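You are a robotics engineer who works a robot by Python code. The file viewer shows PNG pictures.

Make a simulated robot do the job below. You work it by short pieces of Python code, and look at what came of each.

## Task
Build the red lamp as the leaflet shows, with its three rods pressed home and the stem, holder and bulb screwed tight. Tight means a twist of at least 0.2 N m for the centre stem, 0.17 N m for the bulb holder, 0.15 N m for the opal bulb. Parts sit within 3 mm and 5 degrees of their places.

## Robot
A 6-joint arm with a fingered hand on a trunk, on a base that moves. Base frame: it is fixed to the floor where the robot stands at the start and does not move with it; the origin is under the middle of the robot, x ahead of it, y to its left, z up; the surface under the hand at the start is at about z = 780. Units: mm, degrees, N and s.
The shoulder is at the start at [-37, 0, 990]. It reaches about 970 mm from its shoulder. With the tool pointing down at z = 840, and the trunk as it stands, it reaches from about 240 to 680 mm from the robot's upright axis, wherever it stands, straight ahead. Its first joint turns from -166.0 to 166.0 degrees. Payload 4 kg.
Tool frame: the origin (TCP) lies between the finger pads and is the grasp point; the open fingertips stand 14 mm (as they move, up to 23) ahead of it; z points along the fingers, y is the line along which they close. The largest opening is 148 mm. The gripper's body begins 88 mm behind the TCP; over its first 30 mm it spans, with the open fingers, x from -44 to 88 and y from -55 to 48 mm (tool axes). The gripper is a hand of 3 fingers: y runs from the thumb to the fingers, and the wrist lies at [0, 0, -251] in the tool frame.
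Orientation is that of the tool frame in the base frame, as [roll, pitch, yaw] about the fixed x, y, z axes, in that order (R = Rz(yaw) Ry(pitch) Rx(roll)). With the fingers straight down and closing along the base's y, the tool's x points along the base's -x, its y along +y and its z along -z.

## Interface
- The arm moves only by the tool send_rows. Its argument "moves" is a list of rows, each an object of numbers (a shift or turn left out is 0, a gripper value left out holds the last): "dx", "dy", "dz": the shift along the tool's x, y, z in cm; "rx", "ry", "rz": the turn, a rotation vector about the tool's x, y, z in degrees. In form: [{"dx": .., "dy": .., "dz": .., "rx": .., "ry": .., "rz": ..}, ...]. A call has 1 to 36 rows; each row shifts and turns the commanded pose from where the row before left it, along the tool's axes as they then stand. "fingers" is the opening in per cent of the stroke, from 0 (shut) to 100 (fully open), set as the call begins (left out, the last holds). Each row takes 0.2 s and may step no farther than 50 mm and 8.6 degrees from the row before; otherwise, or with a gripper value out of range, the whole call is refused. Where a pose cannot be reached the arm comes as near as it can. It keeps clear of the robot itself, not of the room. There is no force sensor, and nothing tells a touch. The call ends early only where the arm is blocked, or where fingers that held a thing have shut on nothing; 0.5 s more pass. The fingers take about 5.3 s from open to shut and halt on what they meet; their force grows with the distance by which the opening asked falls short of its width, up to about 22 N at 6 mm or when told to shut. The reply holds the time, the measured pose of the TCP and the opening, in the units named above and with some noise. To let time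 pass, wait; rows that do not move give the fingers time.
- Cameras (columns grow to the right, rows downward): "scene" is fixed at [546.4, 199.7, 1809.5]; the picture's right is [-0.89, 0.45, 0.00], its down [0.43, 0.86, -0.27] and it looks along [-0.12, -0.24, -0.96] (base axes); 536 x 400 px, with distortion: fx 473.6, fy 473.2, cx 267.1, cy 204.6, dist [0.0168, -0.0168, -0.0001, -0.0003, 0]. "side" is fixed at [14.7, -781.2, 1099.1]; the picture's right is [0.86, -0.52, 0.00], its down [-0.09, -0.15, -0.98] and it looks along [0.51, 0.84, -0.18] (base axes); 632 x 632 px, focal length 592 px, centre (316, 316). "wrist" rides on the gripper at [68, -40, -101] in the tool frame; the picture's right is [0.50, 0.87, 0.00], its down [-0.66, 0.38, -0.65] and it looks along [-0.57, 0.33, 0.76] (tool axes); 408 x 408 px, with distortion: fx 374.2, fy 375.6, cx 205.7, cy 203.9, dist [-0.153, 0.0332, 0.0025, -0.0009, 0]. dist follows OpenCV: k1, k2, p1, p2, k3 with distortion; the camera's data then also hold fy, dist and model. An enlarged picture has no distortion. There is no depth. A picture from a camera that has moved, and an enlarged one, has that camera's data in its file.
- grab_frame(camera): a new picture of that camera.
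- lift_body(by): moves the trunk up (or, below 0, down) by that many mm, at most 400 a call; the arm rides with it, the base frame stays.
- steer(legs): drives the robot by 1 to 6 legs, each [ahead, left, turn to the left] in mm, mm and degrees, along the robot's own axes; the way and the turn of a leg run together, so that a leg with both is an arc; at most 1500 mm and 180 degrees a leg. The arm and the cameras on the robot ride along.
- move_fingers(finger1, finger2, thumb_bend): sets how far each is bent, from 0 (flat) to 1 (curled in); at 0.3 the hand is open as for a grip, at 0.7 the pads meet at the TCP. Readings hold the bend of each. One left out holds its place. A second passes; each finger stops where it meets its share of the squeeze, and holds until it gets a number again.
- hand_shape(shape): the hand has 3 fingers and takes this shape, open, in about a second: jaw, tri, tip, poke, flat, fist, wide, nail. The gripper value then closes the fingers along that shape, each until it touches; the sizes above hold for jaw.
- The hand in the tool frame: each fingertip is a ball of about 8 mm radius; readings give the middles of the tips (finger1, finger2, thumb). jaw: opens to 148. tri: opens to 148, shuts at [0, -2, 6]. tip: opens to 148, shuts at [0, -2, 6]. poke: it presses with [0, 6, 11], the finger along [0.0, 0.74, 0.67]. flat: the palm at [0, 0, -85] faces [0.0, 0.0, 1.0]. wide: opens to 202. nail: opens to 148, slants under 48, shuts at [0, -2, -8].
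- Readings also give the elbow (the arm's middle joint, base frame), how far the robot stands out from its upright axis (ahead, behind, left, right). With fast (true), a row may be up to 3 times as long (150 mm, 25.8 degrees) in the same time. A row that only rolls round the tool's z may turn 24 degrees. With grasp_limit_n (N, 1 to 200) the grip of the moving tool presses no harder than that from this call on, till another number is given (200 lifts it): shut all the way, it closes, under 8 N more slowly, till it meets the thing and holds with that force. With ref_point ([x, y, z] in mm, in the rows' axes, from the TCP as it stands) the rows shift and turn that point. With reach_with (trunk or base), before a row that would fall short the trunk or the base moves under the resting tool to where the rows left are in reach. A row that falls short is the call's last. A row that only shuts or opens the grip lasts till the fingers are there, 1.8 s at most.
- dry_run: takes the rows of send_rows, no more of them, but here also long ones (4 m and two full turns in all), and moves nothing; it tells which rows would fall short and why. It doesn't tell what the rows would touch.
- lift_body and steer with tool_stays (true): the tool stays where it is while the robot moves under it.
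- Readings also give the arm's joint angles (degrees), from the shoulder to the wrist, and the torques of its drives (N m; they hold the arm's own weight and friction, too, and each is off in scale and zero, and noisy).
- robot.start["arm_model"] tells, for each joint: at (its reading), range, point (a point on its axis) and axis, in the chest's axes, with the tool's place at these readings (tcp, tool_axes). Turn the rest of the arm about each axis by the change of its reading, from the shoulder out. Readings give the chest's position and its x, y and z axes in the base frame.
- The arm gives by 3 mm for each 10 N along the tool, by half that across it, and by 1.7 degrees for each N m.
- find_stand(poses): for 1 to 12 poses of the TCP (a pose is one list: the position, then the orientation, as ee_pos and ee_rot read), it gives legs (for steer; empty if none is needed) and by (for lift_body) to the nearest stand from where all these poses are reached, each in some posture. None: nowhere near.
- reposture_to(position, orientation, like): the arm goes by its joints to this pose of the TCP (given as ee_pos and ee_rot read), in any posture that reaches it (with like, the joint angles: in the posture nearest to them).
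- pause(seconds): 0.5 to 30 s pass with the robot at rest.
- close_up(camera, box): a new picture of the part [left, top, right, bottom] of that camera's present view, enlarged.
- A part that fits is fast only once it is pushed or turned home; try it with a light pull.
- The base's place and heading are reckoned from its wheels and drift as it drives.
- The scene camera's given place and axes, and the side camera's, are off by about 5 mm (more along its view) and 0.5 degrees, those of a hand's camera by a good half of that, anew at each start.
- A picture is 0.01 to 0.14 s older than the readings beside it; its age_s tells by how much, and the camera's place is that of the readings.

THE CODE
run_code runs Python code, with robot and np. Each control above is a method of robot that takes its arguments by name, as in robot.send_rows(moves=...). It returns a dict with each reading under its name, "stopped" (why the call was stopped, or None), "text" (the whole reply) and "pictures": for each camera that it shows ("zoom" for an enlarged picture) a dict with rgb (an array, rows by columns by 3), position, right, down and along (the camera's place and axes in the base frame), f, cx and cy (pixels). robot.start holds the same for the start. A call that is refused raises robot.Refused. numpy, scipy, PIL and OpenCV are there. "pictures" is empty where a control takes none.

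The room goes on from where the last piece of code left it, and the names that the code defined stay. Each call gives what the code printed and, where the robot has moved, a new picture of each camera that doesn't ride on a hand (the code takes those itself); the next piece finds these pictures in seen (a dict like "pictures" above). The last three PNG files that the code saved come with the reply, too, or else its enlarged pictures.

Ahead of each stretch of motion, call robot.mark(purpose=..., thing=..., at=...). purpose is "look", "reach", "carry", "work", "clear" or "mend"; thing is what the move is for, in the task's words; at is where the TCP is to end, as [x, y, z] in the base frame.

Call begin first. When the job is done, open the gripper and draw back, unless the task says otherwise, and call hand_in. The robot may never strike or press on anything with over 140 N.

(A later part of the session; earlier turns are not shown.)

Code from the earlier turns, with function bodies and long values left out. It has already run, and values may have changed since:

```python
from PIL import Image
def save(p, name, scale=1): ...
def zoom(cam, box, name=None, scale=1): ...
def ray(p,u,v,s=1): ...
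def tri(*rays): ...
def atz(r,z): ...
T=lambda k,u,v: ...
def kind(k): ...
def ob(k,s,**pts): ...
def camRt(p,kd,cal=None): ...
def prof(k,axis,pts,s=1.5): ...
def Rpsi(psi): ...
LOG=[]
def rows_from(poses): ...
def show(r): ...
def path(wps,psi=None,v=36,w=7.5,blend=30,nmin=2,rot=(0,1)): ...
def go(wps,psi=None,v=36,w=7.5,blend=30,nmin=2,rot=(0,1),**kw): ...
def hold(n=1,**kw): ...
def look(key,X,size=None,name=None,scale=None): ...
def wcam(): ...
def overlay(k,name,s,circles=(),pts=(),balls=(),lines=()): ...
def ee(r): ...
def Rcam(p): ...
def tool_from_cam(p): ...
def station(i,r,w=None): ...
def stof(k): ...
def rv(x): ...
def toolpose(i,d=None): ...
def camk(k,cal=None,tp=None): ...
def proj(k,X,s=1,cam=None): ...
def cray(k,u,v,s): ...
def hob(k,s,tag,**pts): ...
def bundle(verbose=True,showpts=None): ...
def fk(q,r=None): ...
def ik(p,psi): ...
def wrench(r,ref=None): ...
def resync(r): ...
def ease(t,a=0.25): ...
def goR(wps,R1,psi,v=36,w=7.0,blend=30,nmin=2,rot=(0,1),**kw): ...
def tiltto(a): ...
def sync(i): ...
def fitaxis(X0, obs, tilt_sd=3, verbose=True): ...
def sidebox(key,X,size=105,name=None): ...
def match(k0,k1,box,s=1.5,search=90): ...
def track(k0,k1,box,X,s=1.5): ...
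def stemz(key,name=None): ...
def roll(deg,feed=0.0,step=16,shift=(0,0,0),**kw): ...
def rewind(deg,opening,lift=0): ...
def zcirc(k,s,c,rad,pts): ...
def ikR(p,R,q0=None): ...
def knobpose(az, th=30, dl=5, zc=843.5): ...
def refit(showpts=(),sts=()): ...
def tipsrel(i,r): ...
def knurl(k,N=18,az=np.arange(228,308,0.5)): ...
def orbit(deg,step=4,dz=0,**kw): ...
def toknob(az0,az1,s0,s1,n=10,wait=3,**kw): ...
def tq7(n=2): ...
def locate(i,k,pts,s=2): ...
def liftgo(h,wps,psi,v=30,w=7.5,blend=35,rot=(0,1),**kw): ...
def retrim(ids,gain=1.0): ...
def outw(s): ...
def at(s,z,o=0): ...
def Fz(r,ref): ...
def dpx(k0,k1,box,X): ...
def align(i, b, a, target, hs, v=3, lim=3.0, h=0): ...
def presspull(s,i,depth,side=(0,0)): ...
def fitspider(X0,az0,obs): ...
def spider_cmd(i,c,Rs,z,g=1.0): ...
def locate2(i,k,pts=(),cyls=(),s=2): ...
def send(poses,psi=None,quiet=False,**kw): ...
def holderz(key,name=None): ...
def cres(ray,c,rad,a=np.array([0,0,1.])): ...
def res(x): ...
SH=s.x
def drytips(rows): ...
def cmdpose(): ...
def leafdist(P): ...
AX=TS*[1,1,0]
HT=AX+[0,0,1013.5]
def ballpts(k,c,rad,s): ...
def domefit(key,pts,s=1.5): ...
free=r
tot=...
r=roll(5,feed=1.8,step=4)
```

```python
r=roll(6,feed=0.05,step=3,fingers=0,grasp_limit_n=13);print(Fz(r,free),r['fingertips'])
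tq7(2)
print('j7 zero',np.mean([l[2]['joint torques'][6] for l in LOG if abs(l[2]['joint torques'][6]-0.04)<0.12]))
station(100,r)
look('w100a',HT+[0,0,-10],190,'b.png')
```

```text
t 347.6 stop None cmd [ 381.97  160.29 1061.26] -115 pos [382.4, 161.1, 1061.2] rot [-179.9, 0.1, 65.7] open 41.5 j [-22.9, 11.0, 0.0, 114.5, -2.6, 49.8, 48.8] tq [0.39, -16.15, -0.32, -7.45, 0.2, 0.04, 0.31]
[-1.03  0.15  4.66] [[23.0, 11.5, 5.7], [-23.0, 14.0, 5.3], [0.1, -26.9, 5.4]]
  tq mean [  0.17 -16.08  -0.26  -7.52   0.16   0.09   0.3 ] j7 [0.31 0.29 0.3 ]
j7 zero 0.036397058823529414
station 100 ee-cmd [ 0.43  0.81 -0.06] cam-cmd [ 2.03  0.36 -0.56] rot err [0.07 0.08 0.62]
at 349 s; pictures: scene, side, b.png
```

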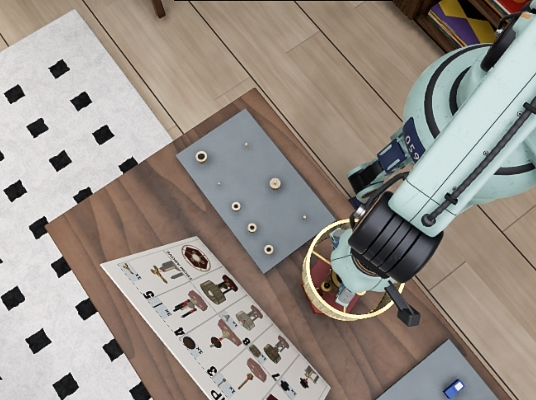

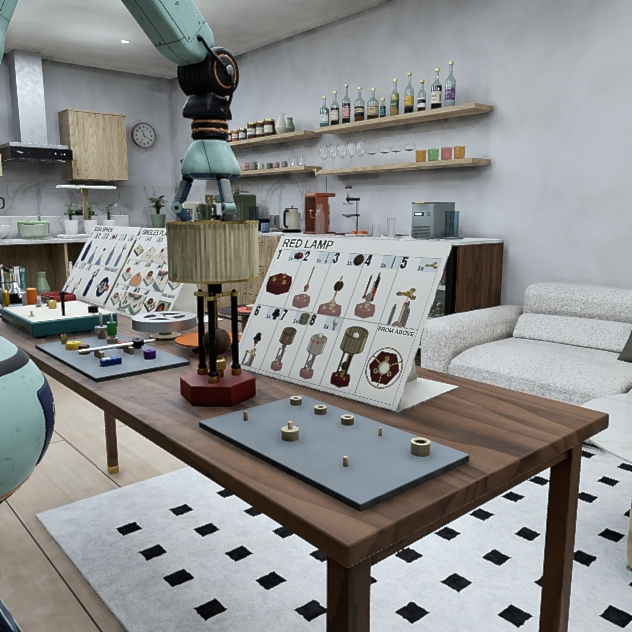

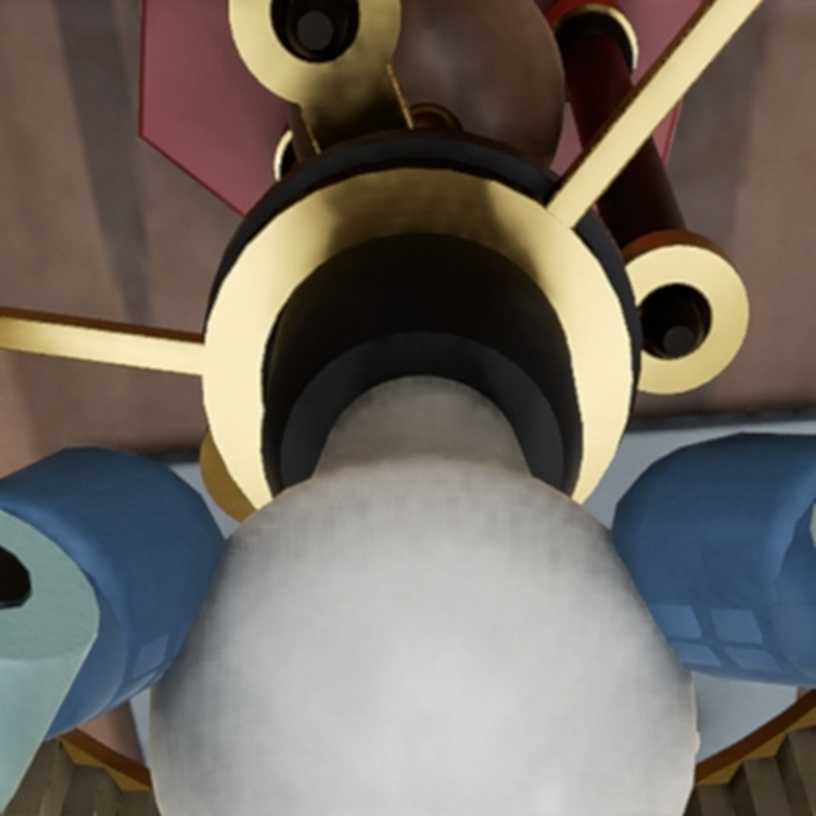

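```python
robot.mark(purpose='clear',thing='opal bulb',at=[370.0,10.0,1185.0])
r=hold(1,fingers=29);print(r['fingertips']);assert 52<r['opening']<64
r=go([AX+[0,0,1160],[370,10,1185]],-115,v=28,blend=40)
look('t101a',AX+[0,0,1030],156,'a.png')
look('s101a',AX+[0,0,935],215,'b.png')
look('s101b',AX+[0,0,1000],105,'c.png')
```

```text
t 350.4 stop None cmd [ 381.97  160.29 1061.26] -115 pos [381.4, 161.3, 1061.9] rot [-179.9, 0.1, 65.3] open 57.8 j [-22.9, 10.9, 0.0, 114.4, -2.6, 49.9, 49.3] tq [-0.39, -13.91, -0.29, -6.64, 0.02, -0.11, 0.06]
[[31.7, 18.4, 5.7], [-32.1, 19.3, 5.9], [0.1, -36.3, 5.6]]
t 353.1 stop None cmd [ 370.   10. 1185.] -115 pos [370.5, 9.2, 1185.3] rot [-179.9, 0.0, 65.3] open 57.7 j [-1.5, -3.7, 0.0, 110.3, 0.0, 68.2, 26.3] tq [-0.47, -10.5, -0.25, -7.68, 0.03, 0.06, 0.04]
at 353 s; pictures: scene, side, a.png, b.png, c.png
```

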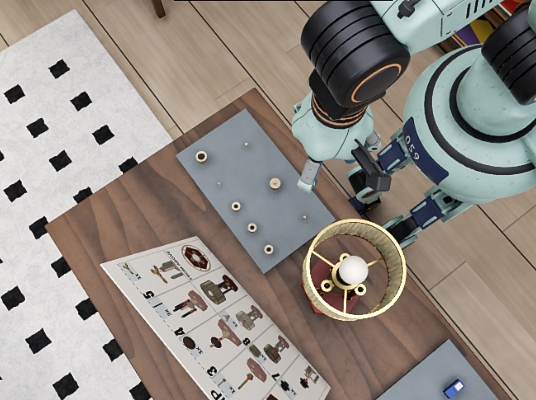

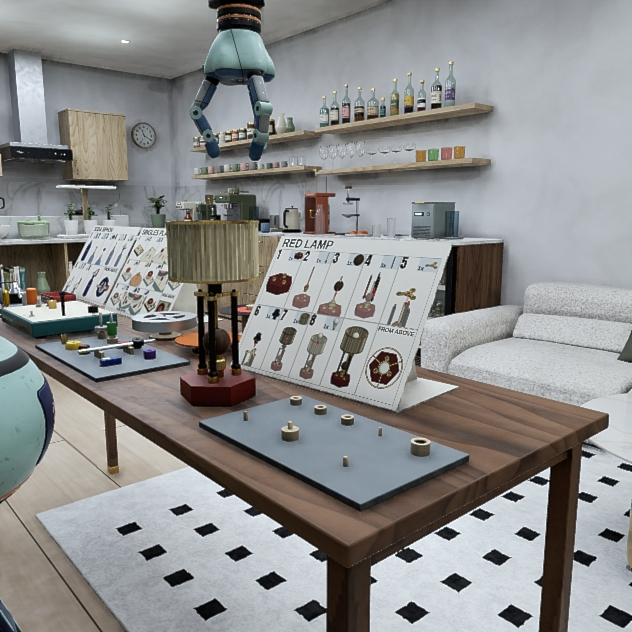

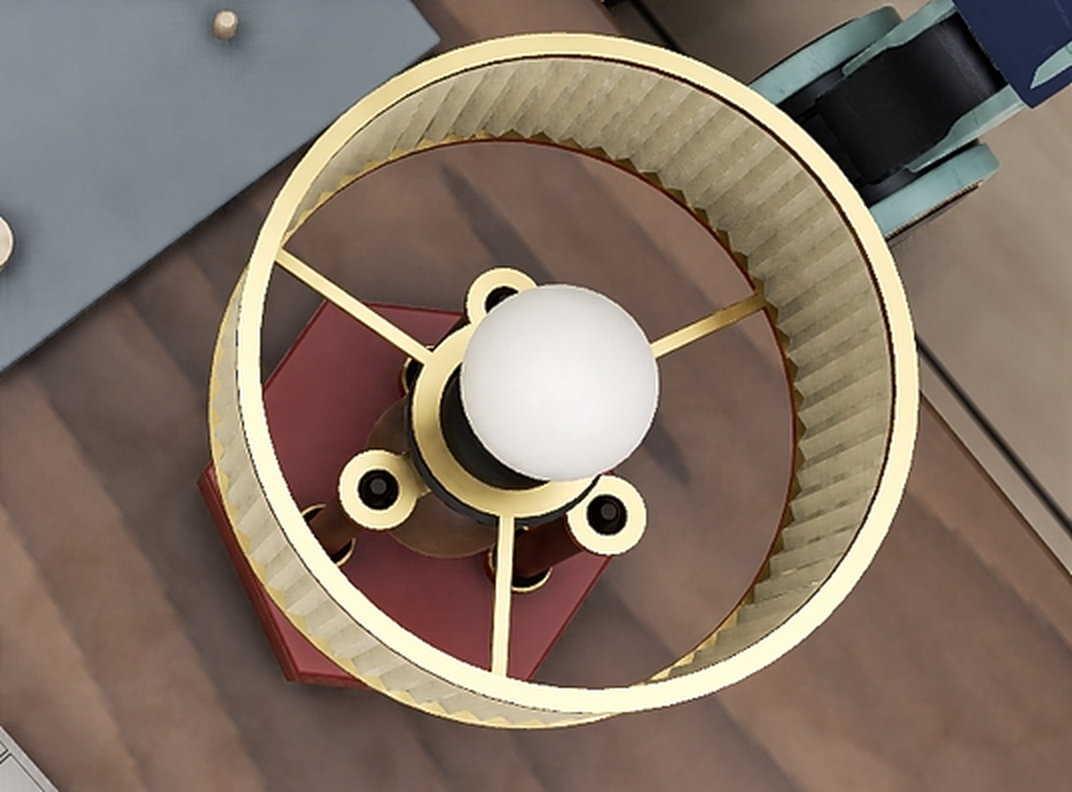

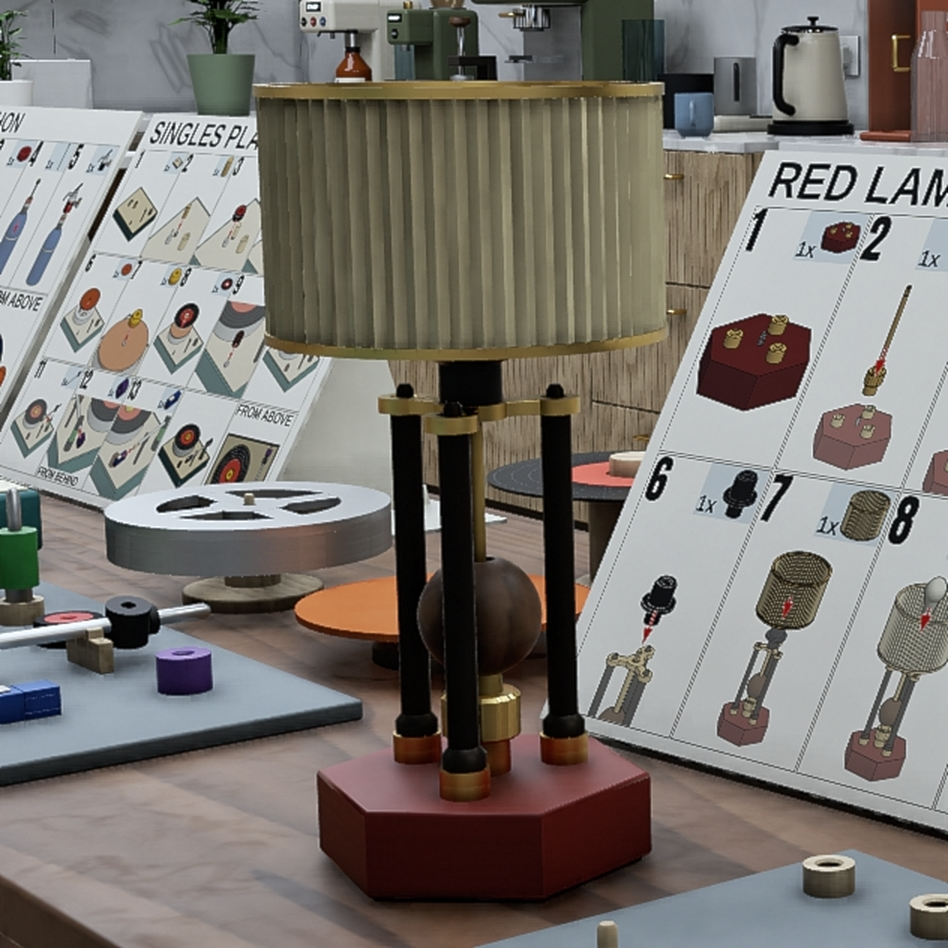

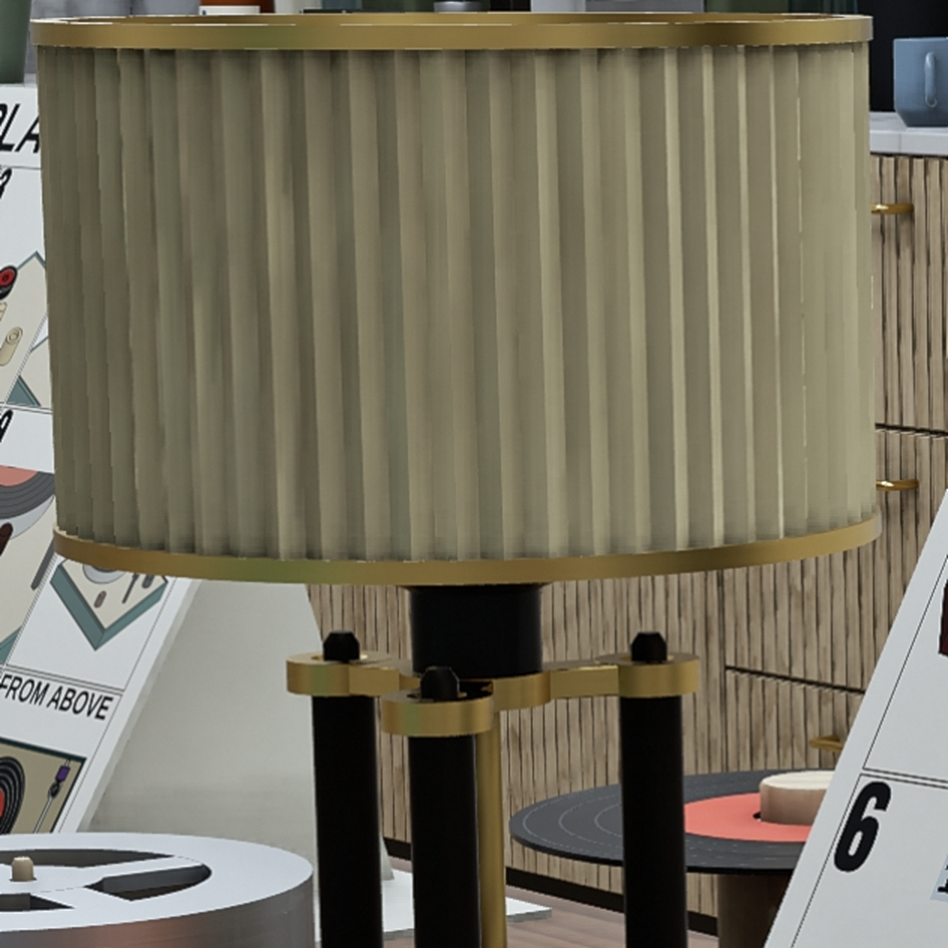

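```python
b,a=fitaxis(AX+[0,0,988],[('t101a',2,'c',SH[3],SH[4],[(237,372),(918,375),(565,33),(590,713)]),('s101b',1.5,'c',0,SH[4],[(54,549),(880,538),(470,586)]),('s101b',1.5,'s',SH[4],[(32,30),(873,28)])])
print('shade',b-AX)
c=b+a*SH[8]
for B in [(285,259),(758,301),(500,672)]: print('spoke',np.degrees(np.arctan2(*(atz(cray('t101a',*B,2),c[2])-c)[1::-1]))%120)
print('bulb centre',atz(cray('t101a',559.5,382.5,2),997.1+62.2)-AX)
out=[]
for cam in ('scene','side'):
    A=robot.start['pictures'][cam]['rgb'];B=robot.grab_frame(camera=cam)['pictures'][cam]['rgb']
    Image.fromarray(np.hstack([A,B]).astype(np.uint8)).save({'scene':'a.png','side':'b.png'}[cam])
```

```text
fit [382.   159.23 987.66  -0.13  -0.01] sd [0.19 0.35 0.21 0.11 0.22] res [-0.27  0.26  0.09  0.02 -0.03  0.13  0.02 -0.42 -0.01]
shade [ -0.29  -1.08 987.66]
spoke 57.661521186054046
spoke 57.809837159306255
spoke 58.24925799667708
bulb centre [  -0.22   -0.   1059.3 ]
at 353 s; pictures: a.png, b.png
```

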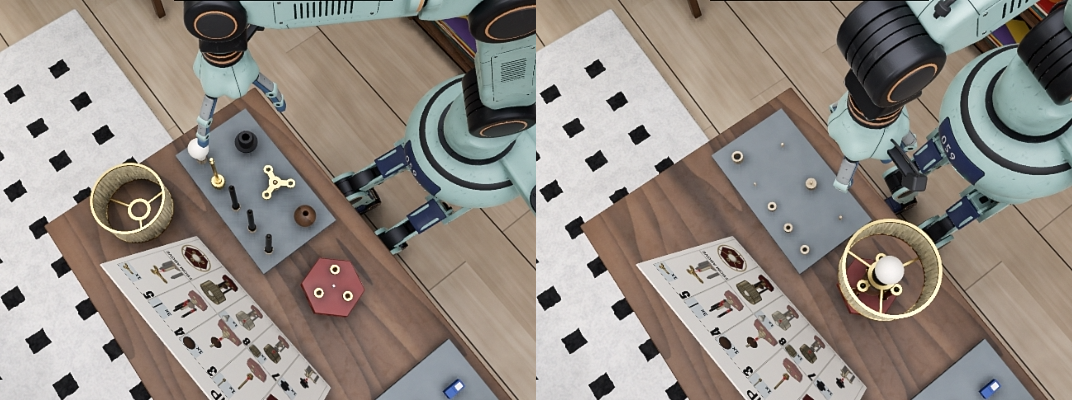

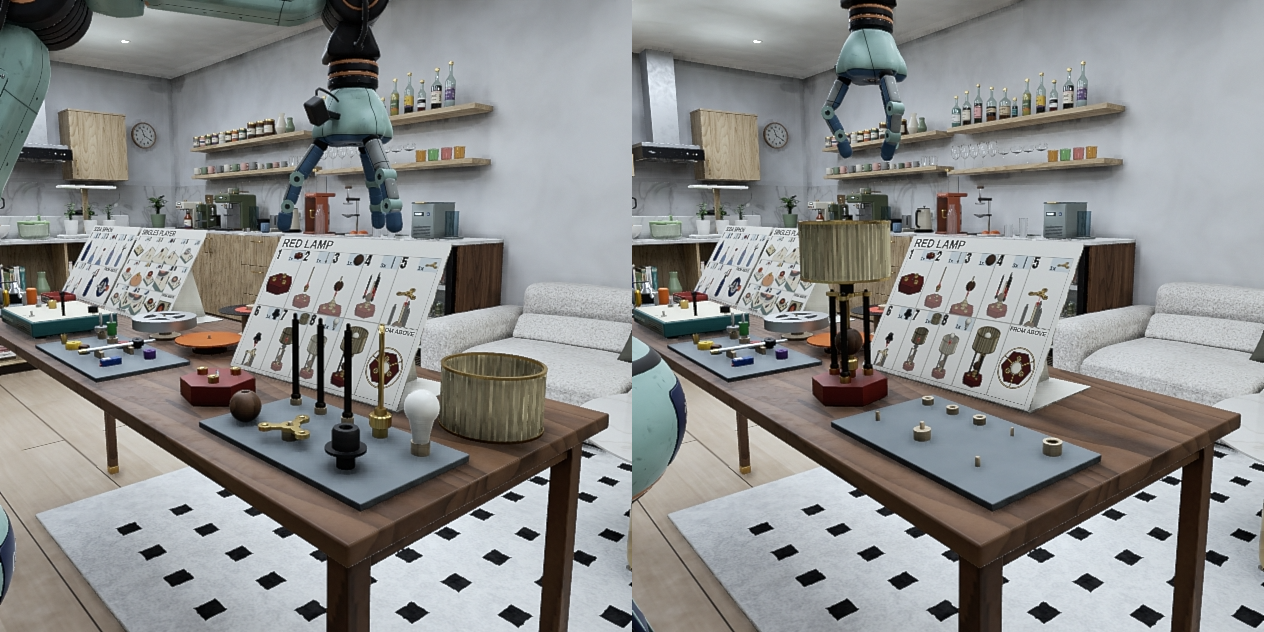

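Request:
hand_in()

```text
Handed in.
```

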